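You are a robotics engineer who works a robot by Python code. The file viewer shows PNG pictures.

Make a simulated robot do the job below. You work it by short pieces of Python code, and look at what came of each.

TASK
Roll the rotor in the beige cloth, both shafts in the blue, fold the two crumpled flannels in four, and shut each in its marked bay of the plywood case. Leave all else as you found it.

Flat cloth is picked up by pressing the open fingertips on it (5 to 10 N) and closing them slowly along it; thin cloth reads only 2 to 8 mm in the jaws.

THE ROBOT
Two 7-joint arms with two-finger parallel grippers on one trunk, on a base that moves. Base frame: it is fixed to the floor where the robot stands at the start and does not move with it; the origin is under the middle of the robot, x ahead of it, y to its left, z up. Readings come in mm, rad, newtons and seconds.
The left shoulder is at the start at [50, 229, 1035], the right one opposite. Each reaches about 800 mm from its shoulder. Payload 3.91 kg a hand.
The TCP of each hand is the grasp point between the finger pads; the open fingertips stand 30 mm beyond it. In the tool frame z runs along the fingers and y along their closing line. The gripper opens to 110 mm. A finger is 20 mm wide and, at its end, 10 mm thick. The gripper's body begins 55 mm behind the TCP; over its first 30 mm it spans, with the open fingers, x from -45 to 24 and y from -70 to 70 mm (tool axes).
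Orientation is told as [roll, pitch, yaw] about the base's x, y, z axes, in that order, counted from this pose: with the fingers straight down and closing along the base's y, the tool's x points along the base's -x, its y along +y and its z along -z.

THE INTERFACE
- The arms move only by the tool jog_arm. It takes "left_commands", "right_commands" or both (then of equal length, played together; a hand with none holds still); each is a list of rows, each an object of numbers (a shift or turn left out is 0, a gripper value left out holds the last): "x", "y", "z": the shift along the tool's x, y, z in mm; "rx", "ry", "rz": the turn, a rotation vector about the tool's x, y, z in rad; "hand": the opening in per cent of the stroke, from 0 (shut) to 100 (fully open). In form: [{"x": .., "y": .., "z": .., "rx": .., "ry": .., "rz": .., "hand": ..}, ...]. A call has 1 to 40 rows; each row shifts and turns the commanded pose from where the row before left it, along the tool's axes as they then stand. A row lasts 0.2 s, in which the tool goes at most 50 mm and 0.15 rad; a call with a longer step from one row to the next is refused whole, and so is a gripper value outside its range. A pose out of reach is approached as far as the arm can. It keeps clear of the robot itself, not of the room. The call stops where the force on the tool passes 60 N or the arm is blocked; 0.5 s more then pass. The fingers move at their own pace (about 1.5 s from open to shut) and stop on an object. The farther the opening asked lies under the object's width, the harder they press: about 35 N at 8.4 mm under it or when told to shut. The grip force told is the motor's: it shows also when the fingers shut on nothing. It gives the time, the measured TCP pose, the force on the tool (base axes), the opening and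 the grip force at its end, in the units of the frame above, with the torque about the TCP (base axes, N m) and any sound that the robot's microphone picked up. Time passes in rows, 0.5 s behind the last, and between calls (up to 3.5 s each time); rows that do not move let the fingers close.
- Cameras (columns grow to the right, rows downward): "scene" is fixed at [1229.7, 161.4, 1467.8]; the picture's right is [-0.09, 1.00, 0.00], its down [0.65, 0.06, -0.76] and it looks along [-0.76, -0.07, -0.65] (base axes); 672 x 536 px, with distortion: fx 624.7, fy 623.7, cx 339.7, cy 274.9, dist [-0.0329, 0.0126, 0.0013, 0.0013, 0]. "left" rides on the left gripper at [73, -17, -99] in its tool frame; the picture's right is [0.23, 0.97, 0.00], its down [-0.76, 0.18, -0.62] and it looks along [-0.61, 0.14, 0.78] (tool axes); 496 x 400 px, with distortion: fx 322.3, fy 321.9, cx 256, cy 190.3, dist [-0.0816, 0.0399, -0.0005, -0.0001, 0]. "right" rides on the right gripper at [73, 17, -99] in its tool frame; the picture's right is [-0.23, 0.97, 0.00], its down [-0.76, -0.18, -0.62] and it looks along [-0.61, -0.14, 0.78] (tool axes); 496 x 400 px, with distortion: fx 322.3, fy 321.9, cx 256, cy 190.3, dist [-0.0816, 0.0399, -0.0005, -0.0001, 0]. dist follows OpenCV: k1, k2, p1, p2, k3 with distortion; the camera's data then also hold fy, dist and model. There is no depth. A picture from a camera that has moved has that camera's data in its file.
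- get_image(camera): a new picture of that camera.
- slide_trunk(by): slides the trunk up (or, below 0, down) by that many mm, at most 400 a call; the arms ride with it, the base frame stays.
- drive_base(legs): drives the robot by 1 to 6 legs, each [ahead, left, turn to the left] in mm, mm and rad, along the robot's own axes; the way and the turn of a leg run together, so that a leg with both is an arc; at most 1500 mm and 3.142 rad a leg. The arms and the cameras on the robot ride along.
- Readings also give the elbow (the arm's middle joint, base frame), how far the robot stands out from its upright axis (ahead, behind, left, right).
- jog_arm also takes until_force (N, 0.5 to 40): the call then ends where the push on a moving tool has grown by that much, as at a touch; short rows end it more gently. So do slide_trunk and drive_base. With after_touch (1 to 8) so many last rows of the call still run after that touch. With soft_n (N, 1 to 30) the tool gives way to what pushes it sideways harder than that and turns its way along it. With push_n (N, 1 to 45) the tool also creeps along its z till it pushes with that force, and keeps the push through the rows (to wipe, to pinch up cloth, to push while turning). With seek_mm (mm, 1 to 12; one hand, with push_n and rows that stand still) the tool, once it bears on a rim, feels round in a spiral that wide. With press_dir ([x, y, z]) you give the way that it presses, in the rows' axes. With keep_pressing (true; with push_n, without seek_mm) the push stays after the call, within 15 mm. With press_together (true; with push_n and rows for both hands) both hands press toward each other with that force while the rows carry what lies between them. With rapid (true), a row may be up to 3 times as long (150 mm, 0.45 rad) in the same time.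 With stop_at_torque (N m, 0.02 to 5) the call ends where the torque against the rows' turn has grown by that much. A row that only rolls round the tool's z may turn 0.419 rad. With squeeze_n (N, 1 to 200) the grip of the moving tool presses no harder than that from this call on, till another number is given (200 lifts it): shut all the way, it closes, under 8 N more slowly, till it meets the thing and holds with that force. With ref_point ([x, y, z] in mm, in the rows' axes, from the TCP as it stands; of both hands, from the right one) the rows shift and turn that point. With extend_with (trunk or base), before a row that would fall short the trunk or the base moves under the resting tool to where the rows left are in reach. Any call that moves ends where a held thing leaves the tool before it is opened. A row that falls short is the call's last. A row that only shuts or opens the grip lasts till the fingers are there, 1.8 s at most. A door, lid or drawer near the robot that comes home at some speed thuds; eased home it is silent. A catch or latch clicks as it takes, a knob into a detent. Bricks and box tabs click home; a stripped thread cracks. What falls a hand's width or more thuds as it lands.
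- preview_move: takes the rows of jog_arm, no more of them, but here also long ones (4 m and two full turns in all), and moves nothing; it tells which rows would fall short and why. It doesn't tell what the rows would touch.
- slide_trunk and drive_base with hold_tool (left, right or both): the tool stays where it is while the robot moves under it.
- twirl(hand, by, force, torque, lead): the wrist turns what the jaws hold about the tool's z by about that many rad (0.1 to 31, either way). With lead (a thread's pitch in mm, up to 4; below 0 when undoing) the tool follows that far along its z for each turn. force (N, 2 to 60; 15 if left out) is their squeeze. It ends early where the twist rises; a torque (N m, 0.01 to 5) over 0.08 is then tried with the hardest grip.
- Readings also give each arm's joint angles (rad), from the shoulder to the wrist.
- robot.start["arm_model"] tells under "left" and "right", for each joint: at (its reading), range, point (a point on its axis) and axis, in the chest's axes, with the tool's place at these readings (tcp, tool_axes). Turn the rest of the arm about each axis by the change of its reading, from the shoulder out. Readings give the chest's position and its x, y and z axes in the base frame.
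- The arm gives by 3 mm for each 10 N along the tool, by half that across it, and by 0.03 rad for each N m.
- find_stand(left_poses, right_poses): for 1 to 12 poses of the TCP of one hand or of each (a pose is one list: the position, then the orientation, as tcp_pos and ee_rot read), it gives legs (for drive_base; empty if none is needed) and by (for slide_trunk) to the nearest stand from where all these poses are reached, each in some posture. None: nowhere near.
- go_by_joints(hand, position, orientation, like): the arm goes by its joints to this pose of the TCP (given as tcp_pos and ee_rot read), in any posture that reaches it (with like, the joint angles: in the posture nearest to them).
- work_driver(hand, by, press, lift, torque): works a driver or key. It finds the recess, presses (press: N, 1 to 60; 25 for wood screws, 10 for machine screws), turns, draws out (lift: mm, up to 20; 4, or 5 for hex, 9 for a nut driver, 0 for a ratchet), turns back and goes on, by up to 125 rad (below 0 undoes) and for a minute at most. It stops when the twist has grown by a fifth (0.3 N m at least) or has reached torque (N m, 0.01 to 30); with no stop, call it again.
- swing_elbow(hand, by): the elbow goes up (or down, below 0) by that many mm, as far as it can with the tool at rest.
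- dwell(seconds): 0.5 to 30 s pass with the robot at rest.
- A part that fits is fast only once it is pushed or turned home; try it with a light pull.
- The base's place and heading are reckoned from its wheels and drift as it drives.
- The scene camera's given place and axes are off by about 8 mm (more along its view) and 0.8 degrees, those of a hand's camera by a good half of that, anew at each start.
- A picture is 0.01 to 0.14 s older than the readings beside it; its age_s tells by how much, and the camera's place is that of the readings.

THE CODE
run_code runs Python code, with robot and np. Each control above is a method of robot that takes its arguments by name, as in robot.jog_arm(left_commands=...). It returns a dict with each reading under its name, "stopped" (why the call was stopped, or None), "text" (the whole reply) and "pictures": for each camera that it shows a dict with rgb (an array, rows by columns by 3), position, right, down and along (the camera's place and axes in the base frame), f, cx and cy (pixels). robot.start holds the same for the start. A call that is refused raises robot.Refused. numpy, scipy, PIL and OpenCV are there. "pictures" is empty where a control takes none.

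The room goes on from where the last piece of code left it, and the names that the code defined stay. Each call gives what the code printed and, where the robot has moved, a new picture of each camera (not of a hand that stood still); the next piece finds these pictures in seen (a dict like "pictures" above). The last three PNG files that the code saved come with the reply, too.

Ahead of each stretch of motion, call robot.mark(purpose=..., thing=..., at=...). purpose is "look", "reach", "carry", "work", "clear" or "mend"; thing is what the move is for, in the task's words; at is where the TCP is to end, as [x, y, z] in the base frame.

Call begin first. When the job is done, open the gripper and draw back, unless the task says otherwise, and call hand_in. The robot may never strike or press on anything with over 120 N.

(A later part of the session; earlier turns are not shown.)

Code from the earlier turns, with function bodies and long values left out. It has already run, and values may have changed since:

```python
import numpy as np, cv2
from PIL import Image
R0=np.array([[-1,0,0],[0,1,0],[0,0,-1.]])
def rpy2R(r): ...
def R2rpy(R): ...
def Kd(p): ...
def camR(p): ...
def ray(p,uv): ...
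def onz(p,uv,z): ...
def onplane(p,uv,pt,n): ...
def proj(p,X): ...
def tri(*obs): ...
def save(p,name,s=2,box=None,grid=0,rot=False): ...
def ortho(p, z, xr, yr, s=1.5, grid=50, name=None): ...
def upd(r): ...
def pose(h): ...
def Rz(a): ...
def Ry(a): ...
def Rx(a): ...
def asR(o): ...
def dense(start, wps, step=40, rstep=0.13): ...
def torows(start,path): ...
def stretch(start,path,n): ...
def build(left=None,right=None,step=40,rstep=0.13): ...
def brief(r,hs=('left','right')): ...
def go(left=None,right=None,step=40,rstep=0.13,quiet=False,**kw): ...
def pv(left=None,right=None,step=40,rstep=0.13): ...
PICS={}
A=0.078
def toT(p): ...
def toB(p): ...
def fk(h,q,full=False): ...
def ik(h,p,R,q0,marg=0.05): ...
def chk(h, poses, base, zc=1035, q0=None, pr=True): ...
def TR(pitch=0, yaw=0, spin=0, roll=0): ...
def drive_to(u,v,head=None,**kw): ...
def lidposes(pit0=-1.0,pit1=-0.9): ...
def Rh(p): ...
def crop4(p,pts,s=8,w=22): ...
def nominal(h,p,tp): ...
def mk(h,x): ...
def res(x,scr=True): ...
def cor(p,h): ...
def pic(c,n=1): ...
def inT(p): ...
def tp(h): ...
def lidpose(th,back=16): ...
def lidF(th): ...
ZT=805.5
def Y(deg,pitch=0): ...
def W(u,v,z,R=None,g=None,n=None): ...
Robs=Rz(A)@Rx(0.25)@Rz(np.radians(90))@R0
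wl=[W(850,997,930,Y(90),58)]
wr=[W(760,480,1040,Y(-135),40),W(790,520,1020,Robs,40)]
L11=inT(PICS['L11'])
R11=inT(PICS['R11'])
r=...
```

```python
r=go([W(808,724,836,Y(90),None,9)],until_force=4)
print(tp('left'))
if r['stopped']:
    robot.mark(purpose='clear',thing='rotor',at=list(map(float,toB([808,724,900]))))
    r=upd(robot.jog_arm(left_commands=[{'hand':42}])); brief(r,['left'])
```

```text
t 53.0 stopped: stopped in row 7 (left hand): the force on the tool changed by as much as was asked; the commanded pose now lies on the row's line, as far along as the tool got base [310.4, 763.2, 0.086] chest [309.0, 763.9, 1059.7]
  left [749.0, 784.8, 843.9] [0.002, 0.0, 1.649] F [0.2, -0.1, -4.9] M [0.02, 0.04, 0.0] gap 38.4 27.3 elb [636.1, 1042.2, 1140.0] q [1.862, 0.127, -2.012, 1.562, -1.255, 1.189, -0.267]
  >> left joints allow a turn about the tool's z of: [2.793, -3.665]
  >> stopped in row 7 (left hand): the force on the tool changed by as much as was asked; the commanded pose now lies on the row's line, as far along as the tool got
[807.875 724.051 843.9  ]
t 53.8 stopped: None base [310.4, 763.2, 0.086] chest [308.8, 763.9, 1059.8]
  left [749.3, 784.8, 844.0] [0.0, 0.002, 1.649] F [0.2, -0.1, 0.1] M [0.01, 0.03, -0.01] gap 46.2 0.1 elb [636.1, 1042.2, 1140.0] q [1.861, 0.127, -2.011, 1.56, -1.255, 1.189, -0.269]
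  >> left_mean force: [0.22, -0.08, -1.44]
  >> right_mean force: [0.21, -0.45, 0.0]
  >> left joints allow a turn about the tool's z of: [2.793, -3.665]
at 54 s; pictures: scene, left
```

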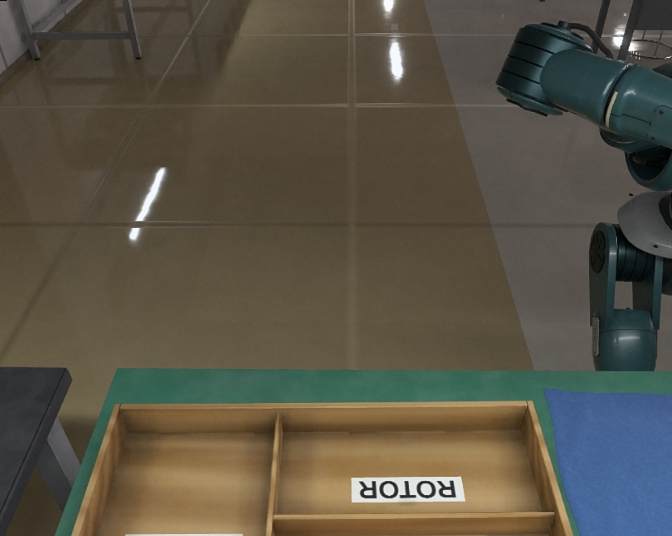

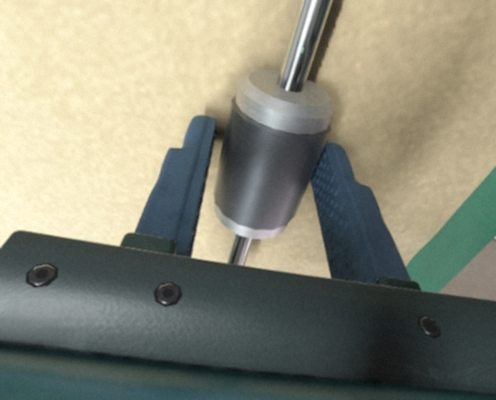

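```python
robot.mark(purpose='reach',thing='near edge of the beige cloth',at=list(map(float,toB([709,828,836]))))
wl=[W(808,724,870,Y(90)),W(800,735,900),W(750,820,895,None,29),W(709,828,870),W(709,828,848)]
wr=[W(770,530,980,None,29),W(715,600,910,Y(90)),W(705,625,870),W(705,625,848)]
pv(wl,wr)
```

```text
rows 8 | every row is in reach
at 54 s; pictures: scene
```

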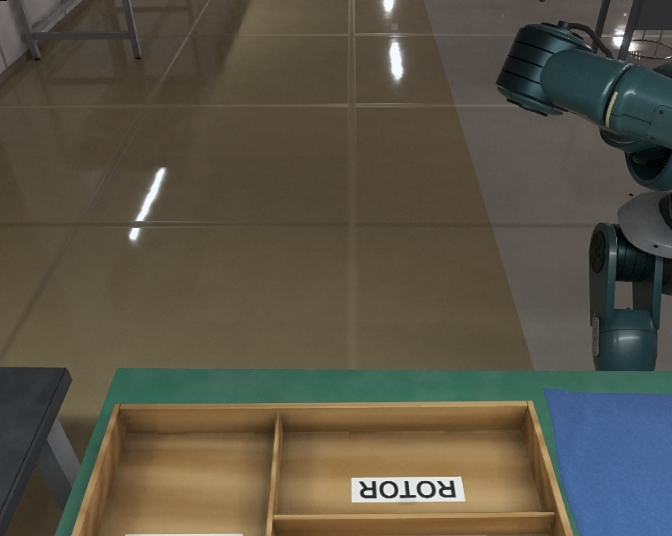

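```python
r=go(wl,wr,step=32)
def view(z=None,ur=(640,1000),vr=(560,900),s=2.2,hs=('left','right'),name='a.png',n=2):
    ims=[]
    for h in hs:
        p=inT(pic(h,n)); V[h]=p; ims.append(ortho(p,ZT if z is None else z,ur,vr,s=s,grid=20 if s>=3 else 50))
    Image.fromarray(np.hstack(ims)).save(name)
V={}
view(ur=(640,860),vr=(560,900))
```

```text
t 56.4 stopped: None base [310.3, 763.2, 0.086] chest [308.9, 763.8, 1060.2]
  left [641.8, 880.2, 848.1] [0.0, -0.005, 1.65] F [0.1, -0.1, -0.1] M [0.01, 0.02, 0.0] gap 32.3 0.0 elb [590.0, 1145.9, 1167.0] q [1.993, 0.482, -2.089, 2.152, -1.408, 1.121, -0.042]
  right [653.7, 677.5, 847.7] [0.0, -0.002, 1.648] F [0.2, -0.4, 0.1] M [0.05, 0.04, 0.0] gap 32.0 0.0 elb [623.1, 444.1, 1225.0] q [2.229, 0.428, -2.358, 2.211, -1.283, 0.876, 3.014]
  >> left joints allow a turn about the tool's z of: [2.967, -3.316]
  >> right joints allow a turn about the tool's z of: [0.175, -6.109]
at 56 s; pictures: scene, right, left, a.png
```

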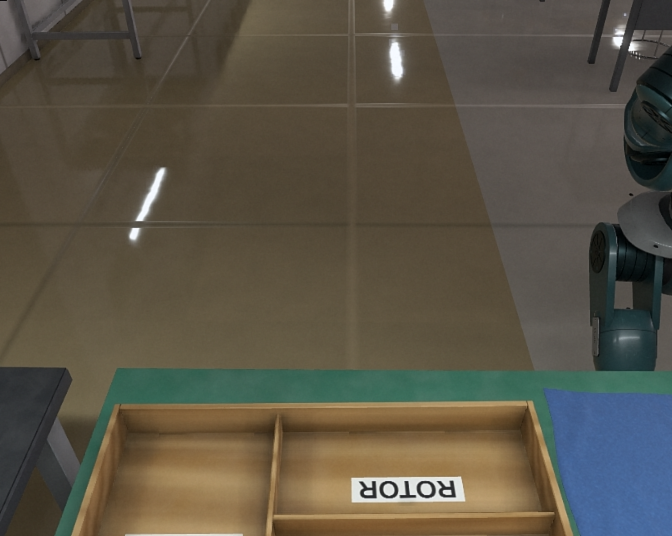

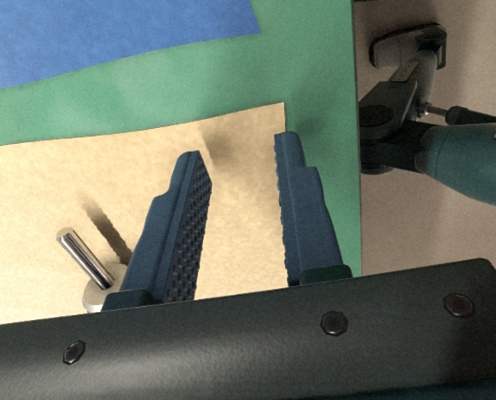

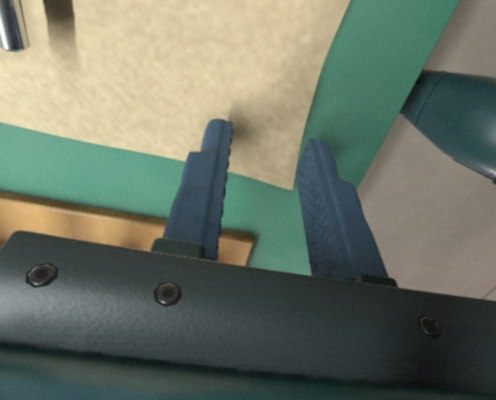

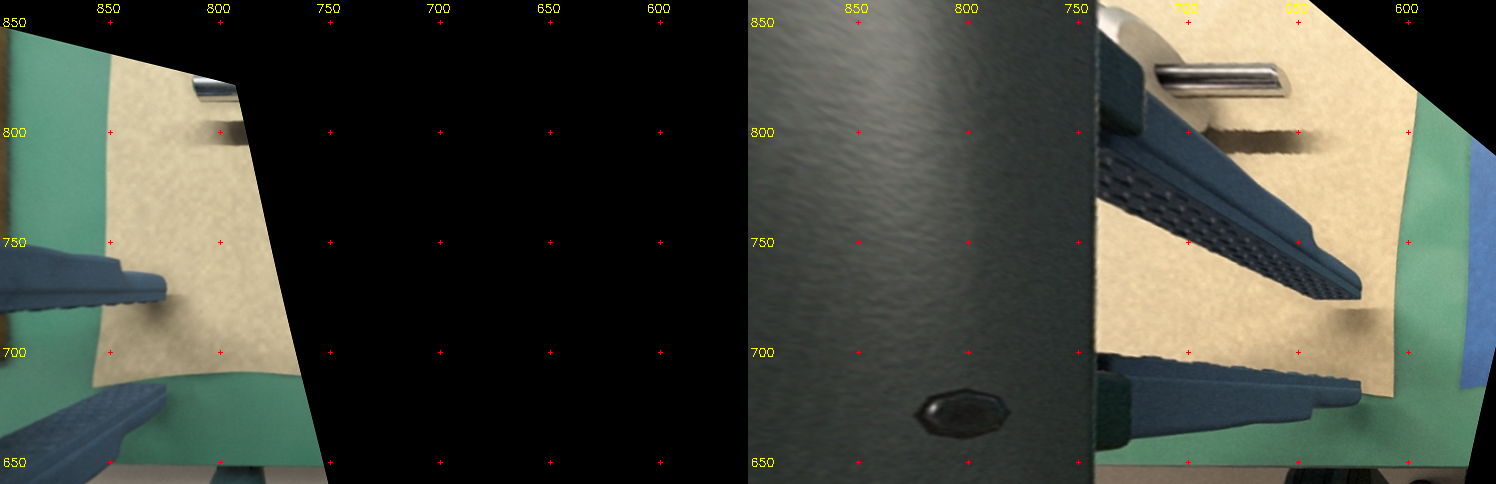

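```python
robot.mark(purpose='work',thing='roll the rotor in the beige cloth',at=list(map(float,toB([835,828,860]))))
r=go([W(713,828,840,Y(90),None,2)],[W(708,625,840,Y(90),None,2)],quiet=True)
r=upd(robot.jog_arm(left_commands=[{}]*5,right_commands=[{}]*5,push_n=7)); brief(r); print(tp('left'),tp('right'))
```

```text
t 58.4 stopped: None base [310.3, 763.2, 0.086] chest [308.0, 763.7, 1060.4]
  left [646.5, 880.6, 835.3] [-0.004, 0.003, 1.649] F [-0.6, 0.9, 7.5] M [0.06, 0.01, 0.01] gap 32.3 0.0 elb [594.1, 1146.2, 1159.0] q [1.96, 0.48, -2.108, 2.135, -1.447, 1.096, -0.044]
  right [656.9, 678.2, 833.2] [0.0, -0.002, 1.646] F [0.4, -1.8, 8.1] M [0.06, 0.09, 0.03] gap 32.0 0.1 elb [627.9, 456.1, 1223.0] q [2.211, 0.387, -2.403, 2.192, -1.302, 0.82, 3.021]
  >> left_mean force: [-0.29, 0.25, 3.57]
  >> right_mean force: [0.1, -0.75, 2.12]
  >> left joints allow a turn about the tool's z of: [2.967, -3.316]
  >> right joints allow a turn about the tool's z of: [0.0, -6.109]
[713.152 827.547 835.3  ] [707.749 624.952 833.2  ]
at 58 s; pictures: scene, right, left
```

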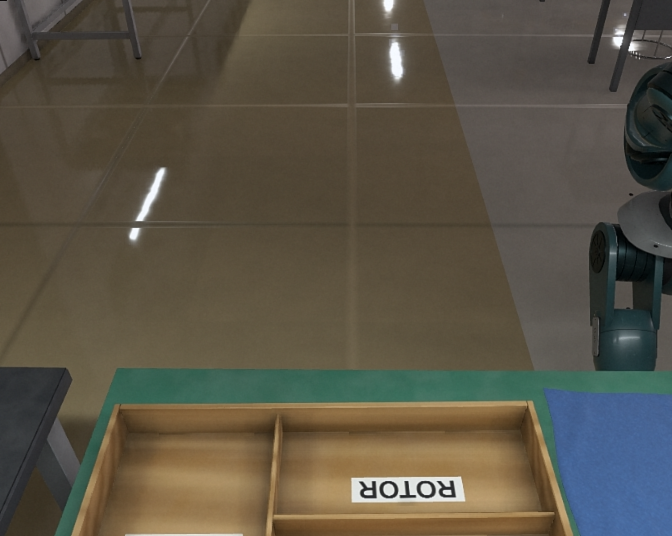

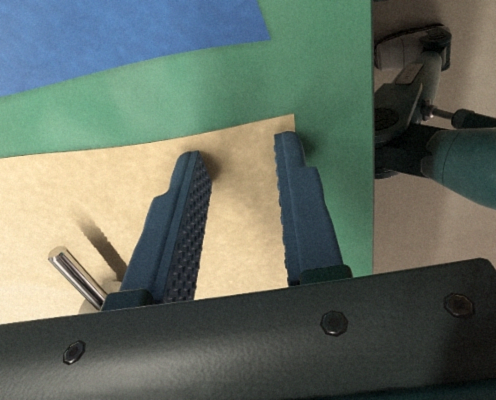

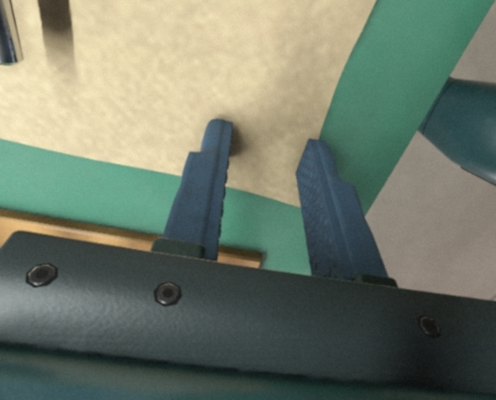

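```python
rows=[{'y':-1.6,'hand':float(g)} for g in (25.5,22,18.5,15,11.5,8,4,0)]+[{}]*3
r=upd(robot.jog_arm(left_commands=rows,right_commands=rows,push_n=7,squeeze_n=30)); brief(r); print(tp('left'),tp('right'))
```

```text
t 60.9 stopped: None base [310.4, 763.2, 0.086] chest [308.1, 763.8, 1060.1]
  left [659.2, 880.9, 835.2] [-0.002, 0.002, 1.649] F [-1.2, 0.3, 6.9] M [-0.02, 0.03, 0.0] gap 2.0 34.0 elb [595.0, 1144.2, 1156.2] q [1.951, 0.475, -2.101, 2.087, -1.429, 1.108, -0.086]
  right [670.1, 679.9, 833.3] [-0.002, 0.002, 1.653] F [-1.0, 0.1, 6.0] M [0.07, 0.08, 0.0] gap 4.8 28.7 elb [631.1, 456.0, 1220.0] q [2.197, 0.387, -2.398, 2.147, -1.283, 0.838, 2.972]
  >> left_mean force: [-1.24, -0.09, 7.14]
  >> right_mean force: [-1.03, -0.77, 7.07]
  >> left joints allow a turn about the tool's z of: [2.793, -3.316]
  >> right joints allow a turn about the tool's z of: [0.175, -5.934]
[725.836 826.856 835.2  ] [721.041 625.618 833.3  ]
at 61 s; pictures: scene, right, left
```

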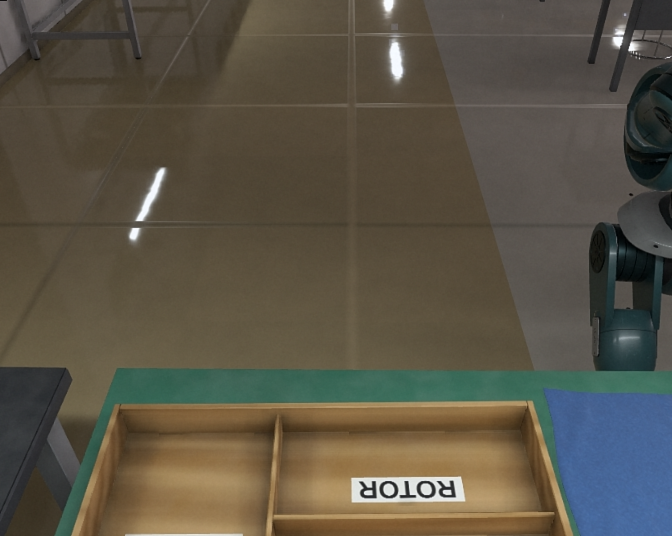

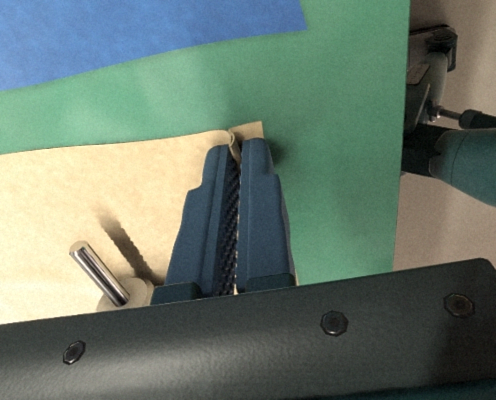

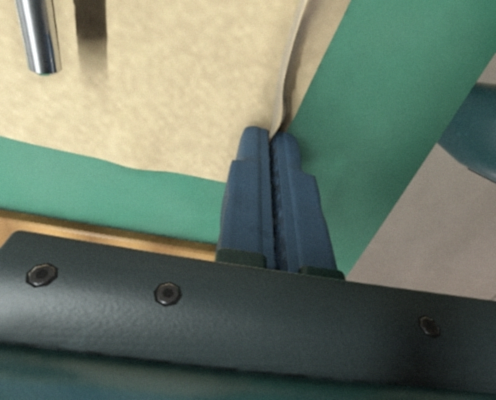

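```python
def TIP(u,v,z,R,g=None,n=None):
    return (toB([u,v,z])-30*R[:,2],R,g,n)
arc=[(728,815,0),(735,835,0.03),(752,856,0.1),(772,868,0.18),(792,872,0.27),(812,865,0.36),(826,852,0.45),(834,838,0.53),(837,828,0.6)]
wl=[TIP(u,826,z+0.5,Y(90,p),None,1) for u,z,p in arc]; wr=[TIP(u-(3 if i<3 else 0),627,z-1,Y(90,p),None,1) for i,(u,z,p) in enumerate(arc)]
pv(wl,wr)
r=go(wl[:5],wr[:5])
```

```text
rows 9 | every row is in reach
t 62.4 stopped: None base [310.4, 763.2, 0.086] chest [308.5, 763.9, 1060.1]
  left [733.1, 886.2, 898.8] [0.27, 0.002, 1.648] F [0.0, -0.1, 0.0] M [0.0, -0.04, 0.01] gap 2.0 33.8 elb [608.1, 1126.0, 1146.8] q [1.901, 0.41, -1.955, 1.583, -1.025, 1.464, -0.541]
  right [748.8, 686.9, 897.4] [0.27, 0.002, 1.648] F [0.1, 0.3, 0.1] M [-0.04, -0.02, 0.0] gap 2.0 34.8 elb [646.0, 457.9, 1193.1] q [2.084, 0.391, -2.225, 1.625, -0.848, 1.316, 2.47]
  >> left joints allow a turn about the tool's z of: [2.443, -3.84]
  >> right joints allow a turn about the tool's z of: [0.698, -5.585]
at 62 s; pictures: scene, right, left
```

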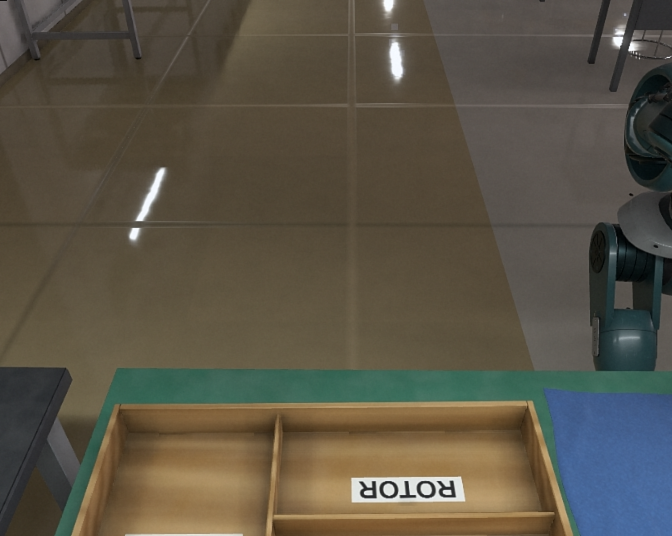

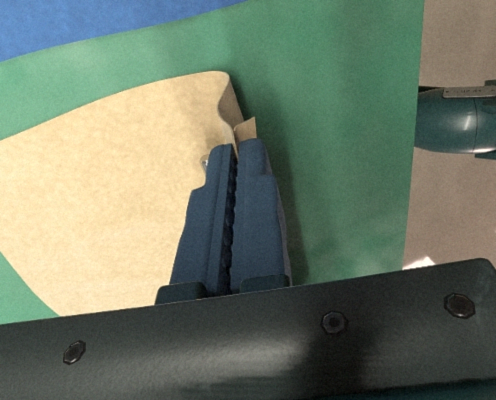

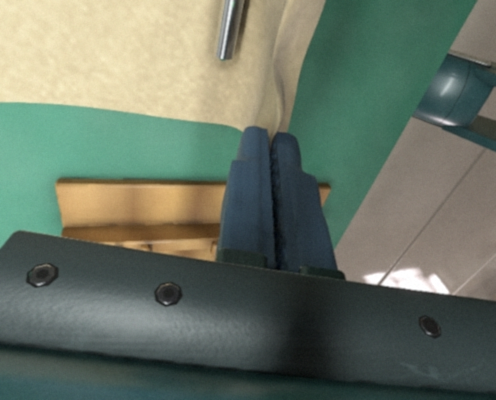

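```python
arc2=[(813,866,0.36),(829,853,0.45),(839,839,0.53),(843,826,0.6)]
r=go([TIP(u,826,z+0.5,Y(90,p),None,1) for u,z,p in arc2],[TIP(u,627,z-1,Y(90,p),None,1) for u,z,p in arc2])
V['left']=inT(pic('left',2));V['right']=inT(pic('right',2));save(V['left'],'a.png',2);save(V['right'],'b.png',2)
```

```text
t 64.0 stopped: None base [310.4, 763.2, 0.086] chest [308.6, 763.9, 1060.2]
  left [792.7, 891.0, 850.8] [0.604, 0.002, 1.651] F [0.1, -0.4, -0.7] M [0.04, 0.02, -0.01] gap 2.0 34.4 elb [646.0, 1046.1, 1072.1] q [1.635, 0.138, -1.958, 0.857, -0.897, 1.812, -0.904]
  right [808.3, 692.6, 849.2] [0.604, -0.003, 1.648] F [0.3, 0.2, 0.6] M [-0.03, -0.04, -0.01] gap 2.0 35.1 elb [686.0, 532.1, 1101.1] q [1.74, 0.161, -2.208, 0.922, -0.7, 1.717, 2.149]
  >> left joints allow a turn about the tool's z of: [2.094, -4.014]
  >> right joints allow a turn about the tool's z of: [0.873, -5.236]
at 64 s; pictures: scene, right, left, a.png, b.png
```

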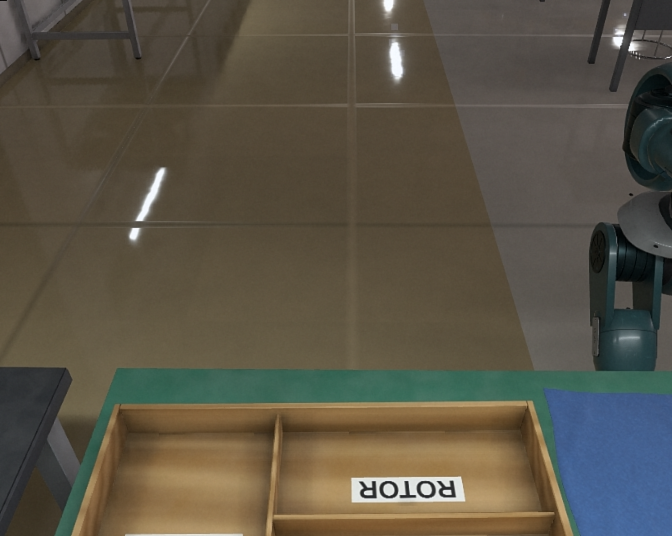

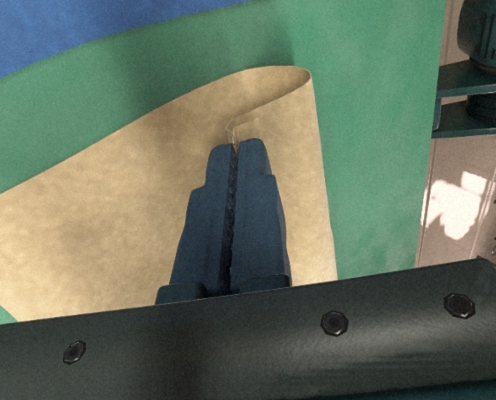

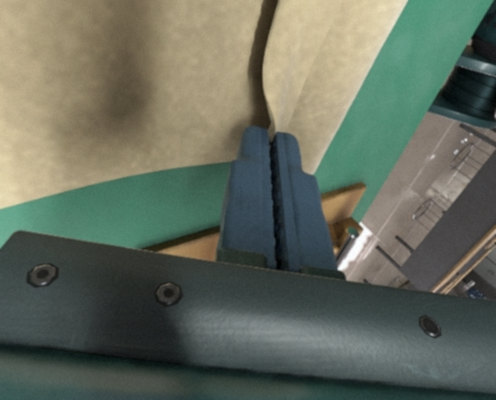

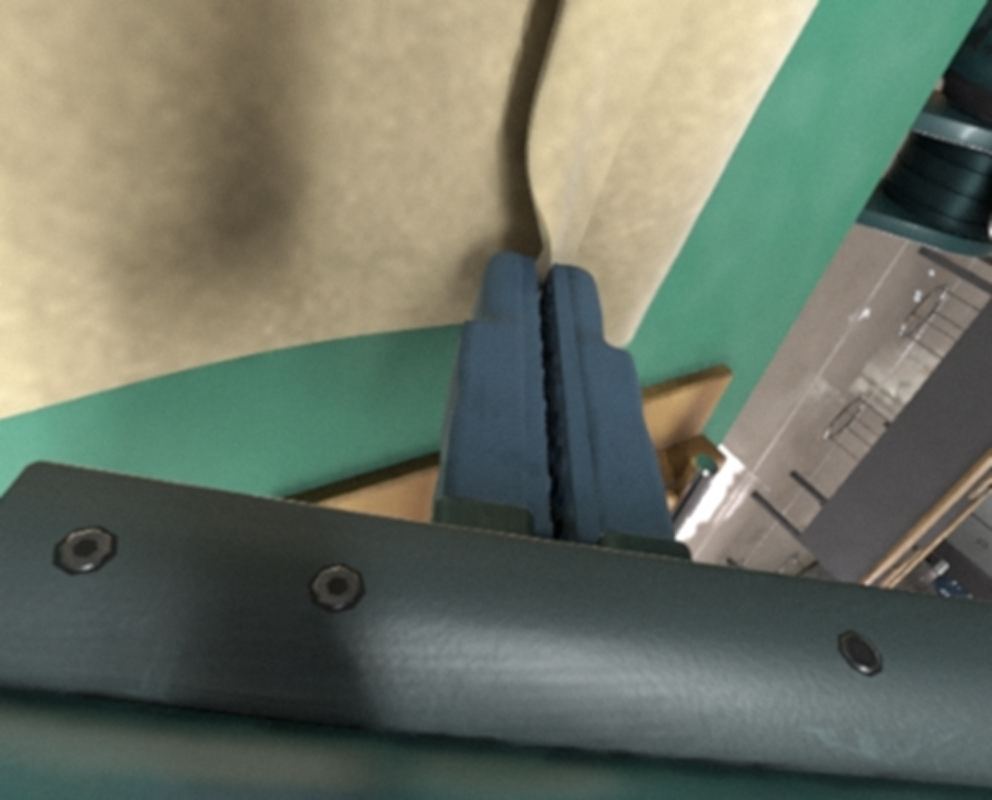

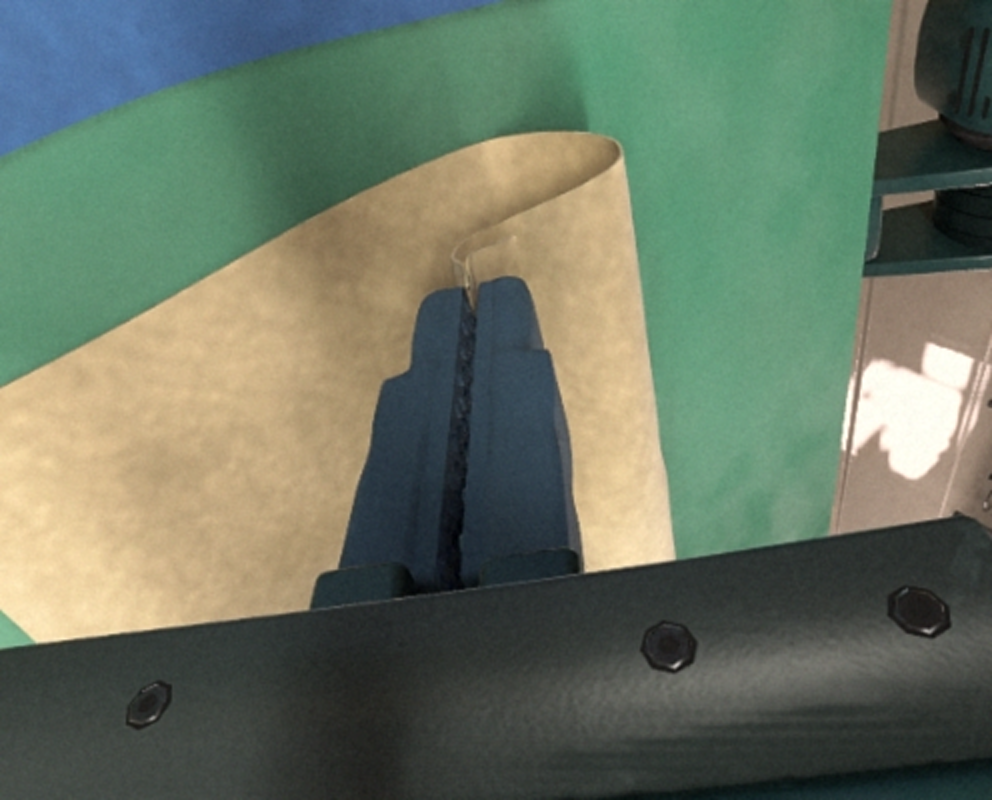

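```python
rows=[{'hand':20}]
r=upd(robot.jog_arm(left_commands=rows,right_commands=rows))
Robs2=Rz(A)@Rx(0.12)@Rz(np.radians(90))@R0
wl=[TIP(858,826,838,Y(90,0.55),None,2),TIP(872,824,865,Y(90,0.45)),W(850,780,935,Y(90,0.1),55),W(810,735,935,Y(90),55)]
wr=[TIP(858,627,837,Y(90,0.55),None,2),TIP(872,620,865,Y(90,0.45)),W(850,560,930,Y(90,0.1),100),W(830,540,960,Robs2,100)]
r=go(wl,wr)
view(z=825,ur=(720,1000),vr=(560,900)); save(V['right'],'b.png',2.5)
```

```text
t 67.6 stopped: None base [310.3, 763.2, 0.086] chest [308.9, 764.2, 1059.6]
  left [750.3, 795.3, 934.4] [0.003, -0.003, 1.646] F [0.6, 0.0, -0.1] M [-0.02, 0.09, 0.01] gap 60.9 0.0 elb [616.0, 1055.9, 1187.8] q [2.021, 0.178, -1.932, 1.557, -1.108, 1.333, -0.339]
  right [785.1, 603.2, 960.3] [0.002, -0.117, 1.651] F [0.0, -0.2, 0.1] M [0.04, -0.01, 0.0] gap 110.2 0.0 elb [588.8, 360.0, 1198.0] q [2.234, 0.742, -2.183, 1.754, -1.037, 1.292, 2.374]
  >> left joints allow a turn about the tool's z of: [2.618, -3.84]
  >> right joints allow a turn about the tool's z of: [0.698, -5.411]
at 68 s; pictures: scene, right, left, a.png, b.png
```

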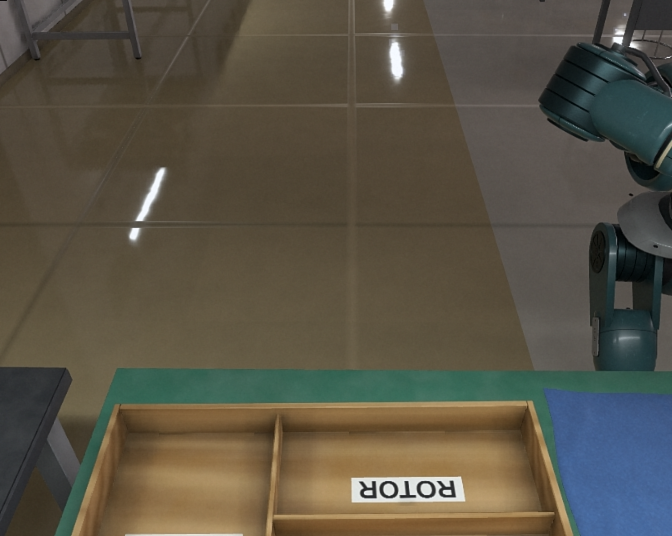

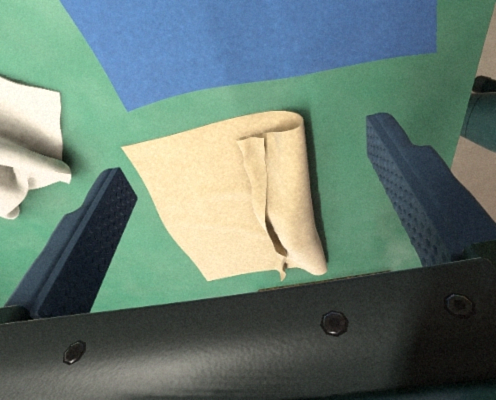

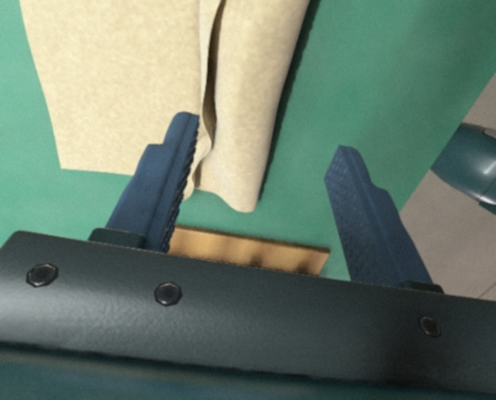

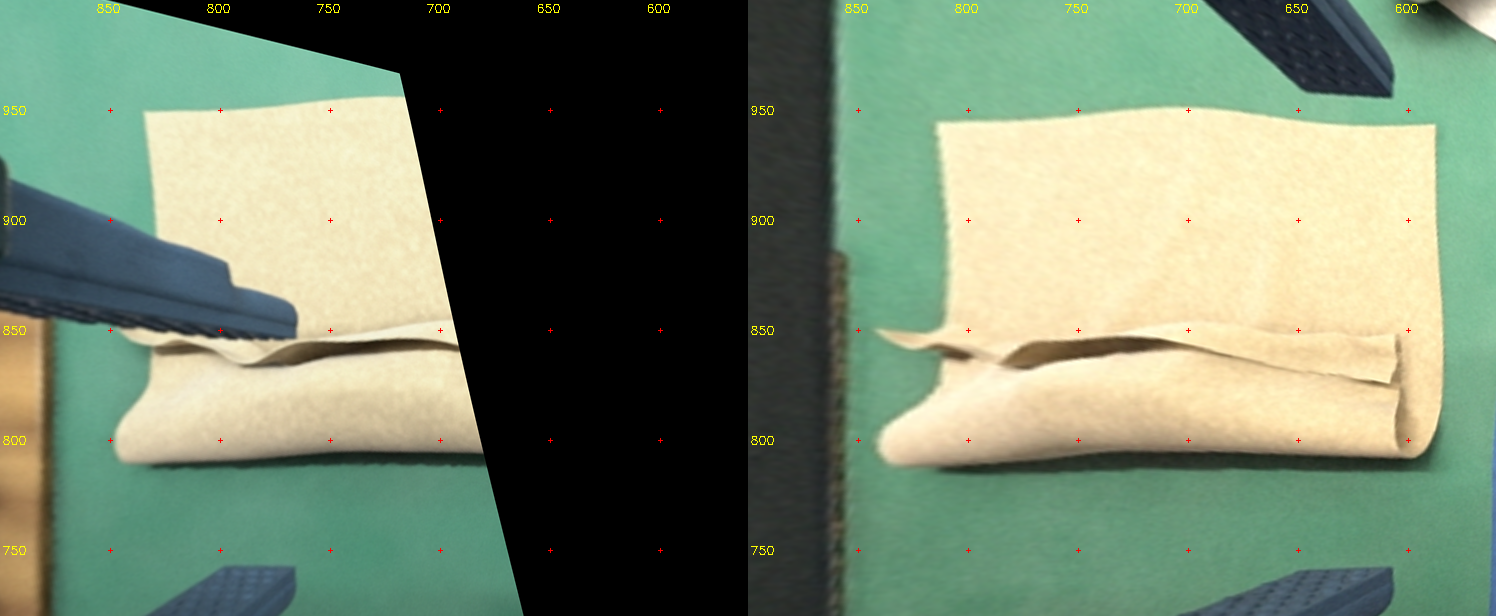

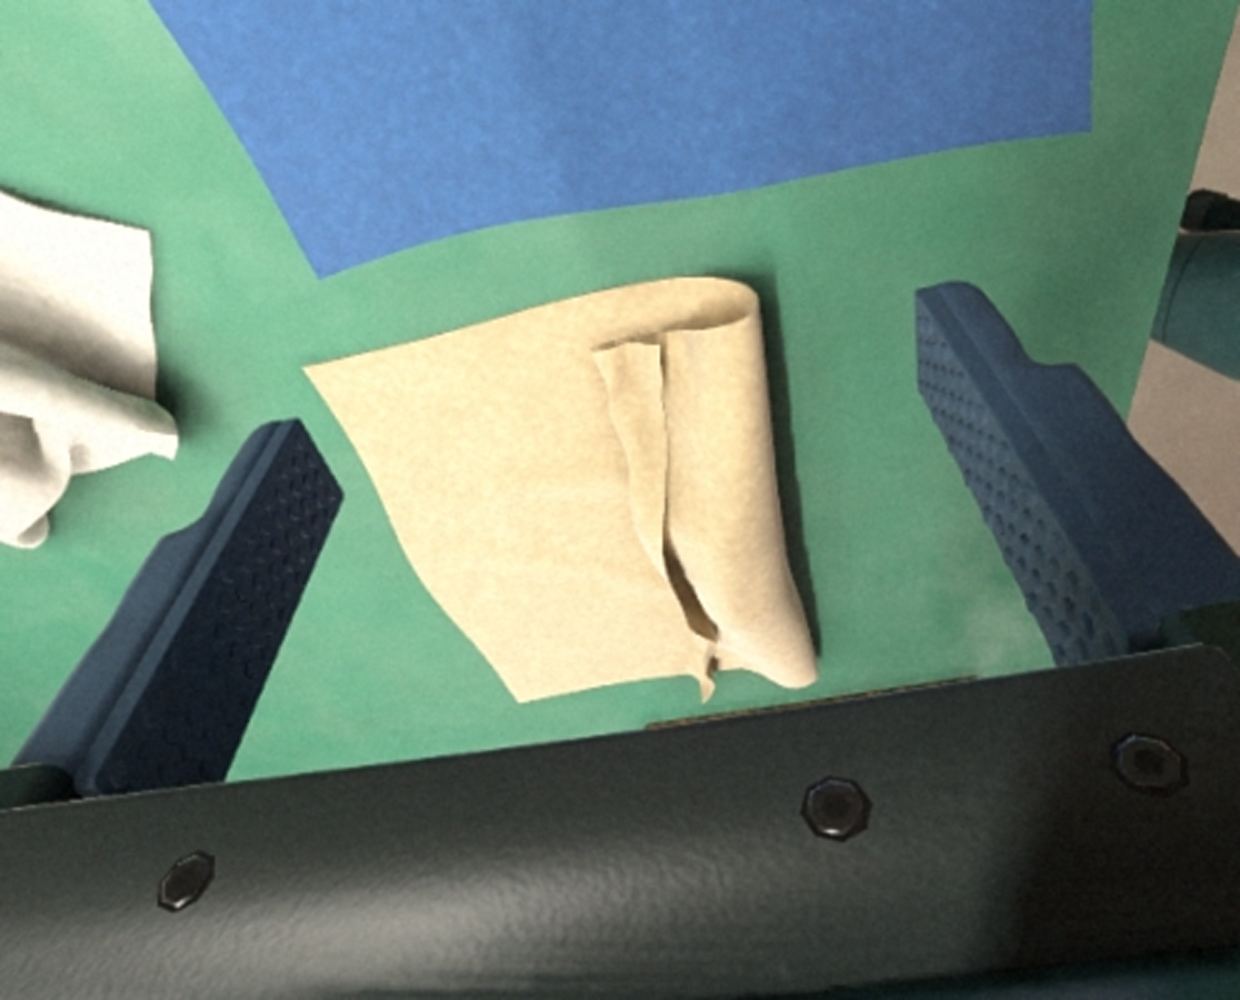

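```python
robot.mark(purpose='work',thing='roll the rotor in the beige cloth',at=list(map(float,toB([890,724,876]))))
r=go([W(797,724,900,Y(90),10),W(794,724,881,None,None,2)],quiet=True)
r=upd(robot.jog_arm(left_commands=[{}]*5,push_n=5)); brief(r,['left']); print(tp('left'))
if 2.5<r['left_ft_force'][2]<9 and tp('left')[2]>868:
    rows=[{'y':-7,'z':-0.7}]*2+[{'y':-8}]*5
    r=upd(robot.jog_arm(left_commands=rows,push_n=5)); brief(r,['left']); print(tp('left'))
view(z=825,ur=(720,1000),vr=(560,900)); save(V['right'],'b.png',3,box=(80,60,400,320))
```

```text
t 69.9 stopped: None base [310.3, 763.2, 0.086] chest [308.3, 763.9, 1059.9]
  left [734.8, 783.4, 872.5] [0.002, -0.004, 1.648] F [-1.1, -0.2, 4.1] M [0.01, 0.02, -0.01] gap 10.5 0.0 elb [628.0, 1043.0, 1165.9] q [1.948, 0.133, -2.011, 1.62, -1.187, 1.197, -0.25]
  >> left_mean force: [0.06, -0.07, 0.49]
  >> right_mean force: [0.29, -0.53, 0.12]
  >> left joints allow a turn about the tool's z of: [2.793, -3.665]
[793.609 723.762 872.5  ]
t 71.8 stopped: None base [310.4, 763.2, 0.086] chest [308.2, 763.9, 1059.9]
  left [787.9, 787.2, 872.7] [0.004, -0.004, 1.648] F [-1.9, 0.1, 4.5] M [0.0, -0.02, 0.0] gap 10.5 0.0 elb [636.3, 1031.0, 1147.1] q [1.881, 0.091, -2.0, 1.379, -1.169, 1.264, -0.421]
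  >> left joints allow a turn about the tool's z of: [2.618, -3.665]
[846.844 723.413 872.7  ]
at 72 s; pictures: scene, left, a.png, b.png
```

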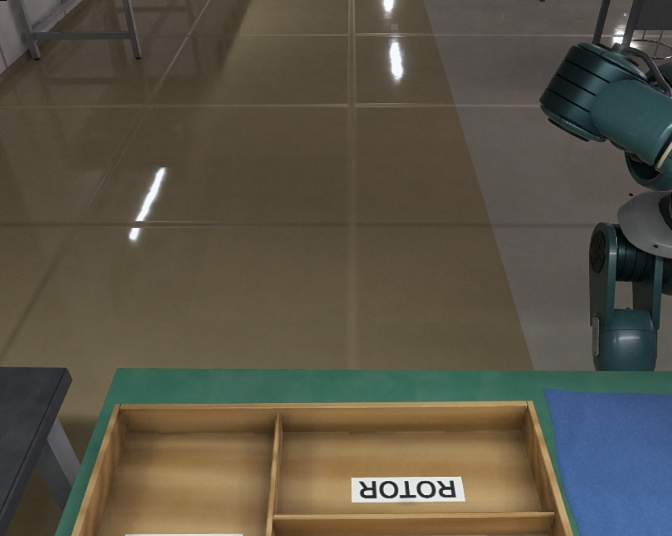

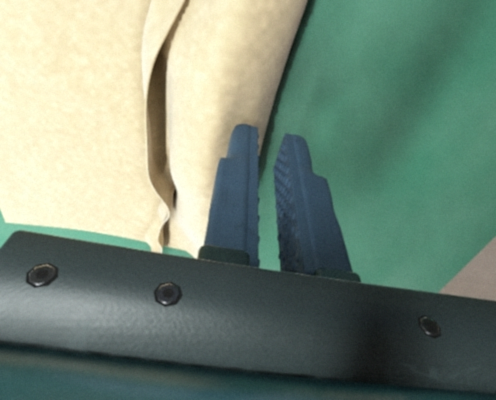

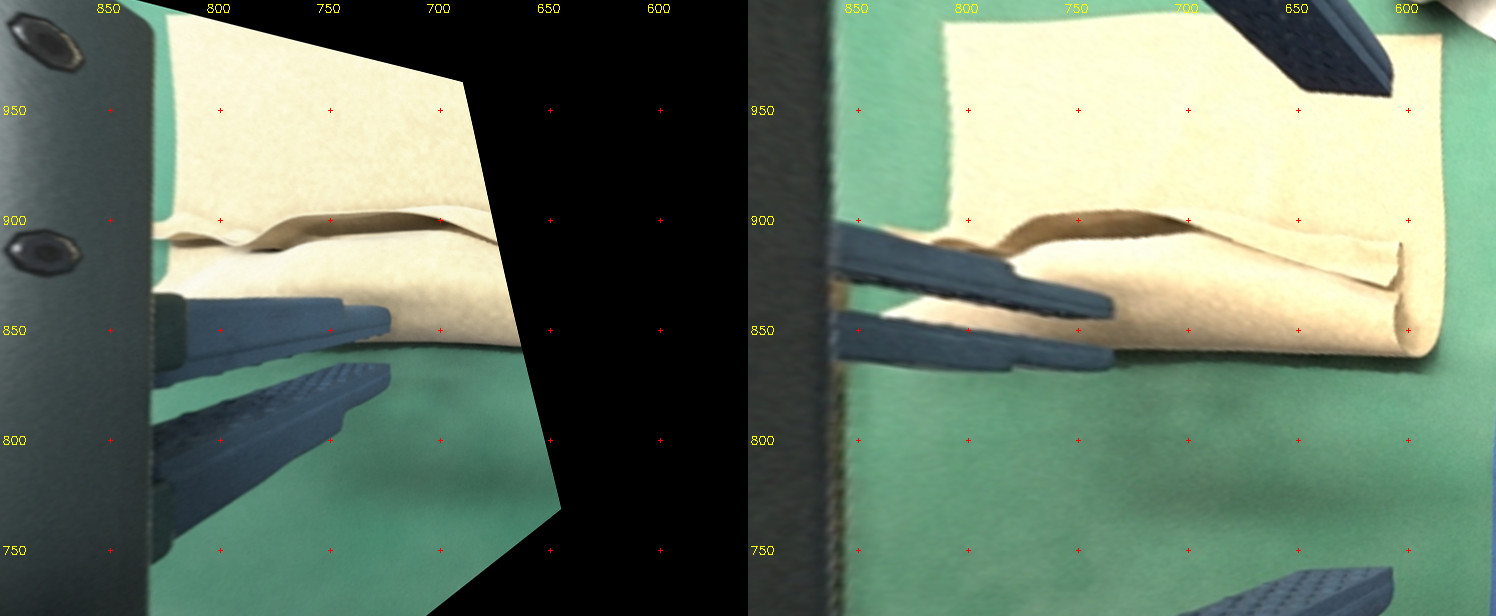

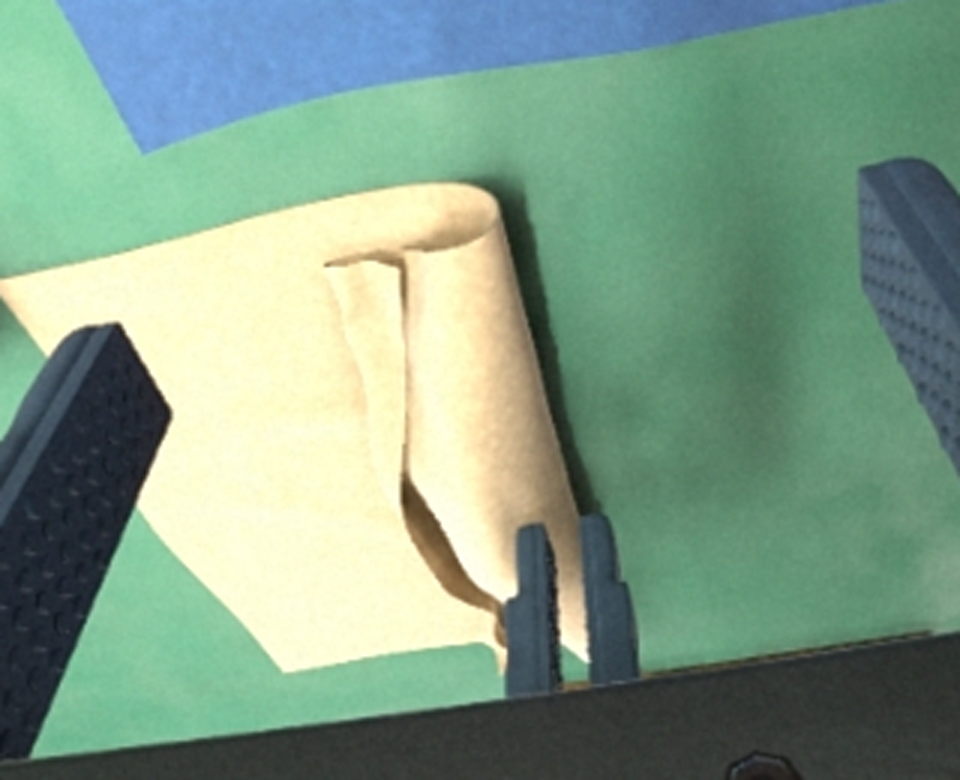

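```python
def AX(u,v,z,th,g=None,n=None,d=3,off=0,yaw=90):
    R=Rz(A)@Rz(np.radians(yaw-90))@Ry(th)@Rz(np.pi/2)@R0
    return (toB([u,v,z])-(30-d)*R[:,2]-off*R[:,1],R,g,n)   # off: shift toward the front finger
ZC=825.8
r=go([W(848,724,888,None,50),AX(866,724,ZC,-0.3,50,d=-24),AX(866,724,ZC,-0.52,50,d=-12,off=2)],quiet=True)
r=go([AX(866,724,ZC,-0.52,50,3,off=2)],until_force=5)
r=upd(robot.jog_arm(left_commands=[{'hand':0}],squeeze_n=18)); brief(r,['left'])
V['right']=inT(pic('right',2)); save(V['right'],'b.png',3,box=(80,60,400,320))
```

```text
t 74.6 stopped: None base [310.4, 763.2, 0.086] chest [308.6, 763.9, 1059.7]
  left [795.7, 788.1, 850.5] [-0.515, 0.002, 1.65] F [0.0, -0.1, 0.2] M [0.0, 0.03, 0.0] gap 54.7 0.2 elb [623.0, 1017.1, 1185.0] q [2.023, 0.042, -2.208, 1.74, -1.772, 0.953, 0.209]
  >> left joints allow a turn about the tool's z of: [3.142, -3.491]
t 75.5 stopped: None base [310.4, 763.2, 0.086] chest [308.7, 763.9, 1059.7]
  left [796.5, 788.2, 850.5] [-0.515, 0.002, 1.65] F [0.0, -0.2, 0.4] M [0.01, 0.02, -0.01] gap 40.5 16.3 elb [623.1, 1016.9, 1184.0] q [2.021, 0.042, -2.208, 1.737, -1.772, 0.953, 0.206]
  >> left_mean force: [0.05, -0.15, 0.39]
  >> right_mean force: [0.36, -0.61, 0.07]
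  >> left joints allow a turn about the tool's z of: [3.142, -3.491]
at 76 s; pictures: scene, left, b.png
```

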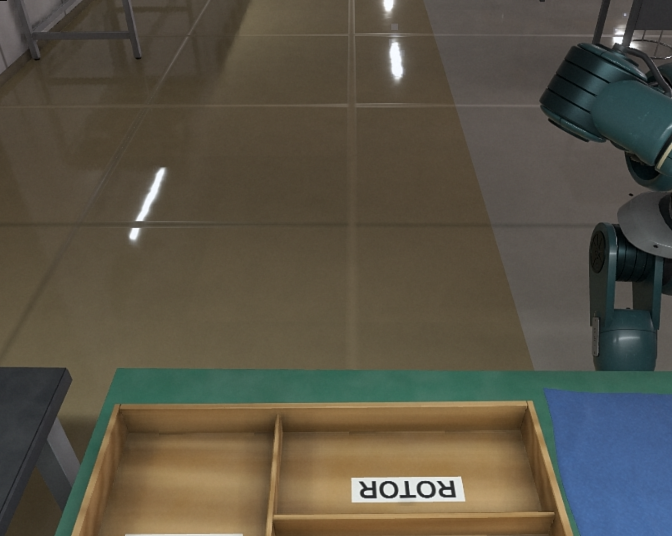

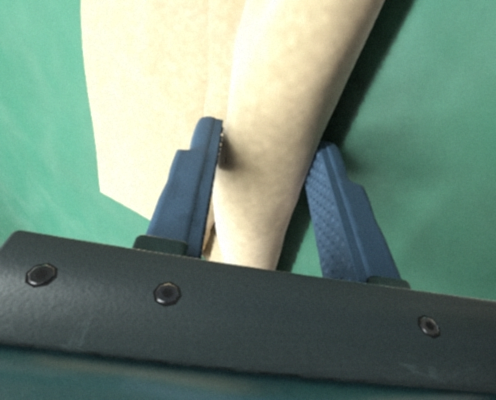

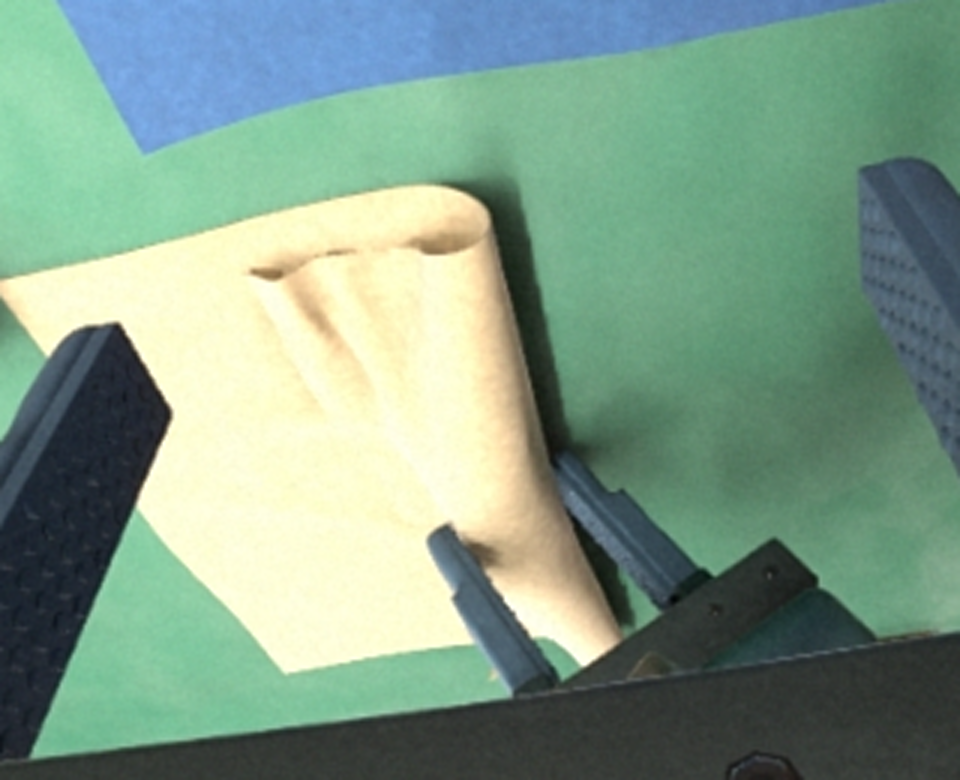

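```python
def turn(u0,u1,th0,th1,v=724,zc=None,lift=3,zend=2,d=3,n=9,yaw=90):
    zc=ZC if zc is None else zc; out=[]
    for i in range(1,n+1):
        f=i/n; out.append(AX(u0+(u1-u0)*f,v,zc+min(lift,lift*3*f) if i<n else zc+zend,th0+(th1-th0)*f,None,1,d,yaw=yaw))
    return out
w=turn(867.5,820,-0.52,0.65); pv(w)
r=go(w,rstep=0.149)
V['right']=inT(pic('right',2)); save(V['right'],'b.png',3,box=(80,60,400,320))
```

```text
rows 9 | every row is in reach
t 77.8 stopped: None base [310.4, 763.2, 0.086] chest [308.7, 763.9, 1059.7]
  left [776.8, 787.2, 849.2] [0.647, -0.002, 1.642] F [1.2, -1.1, -0.6] M [0.02, 0.02, 0.0] gap 40.5 16.6 elb [648.0, 964.0, 1056.0] q [1.581, -0.129, -1.923, 0.658, -0.843, 1.848, -0.812]
  >> left joints allow a turn about the tool's z of: [2.269, -4.014]
at 78 s; pictures: scene, left, b.png
```

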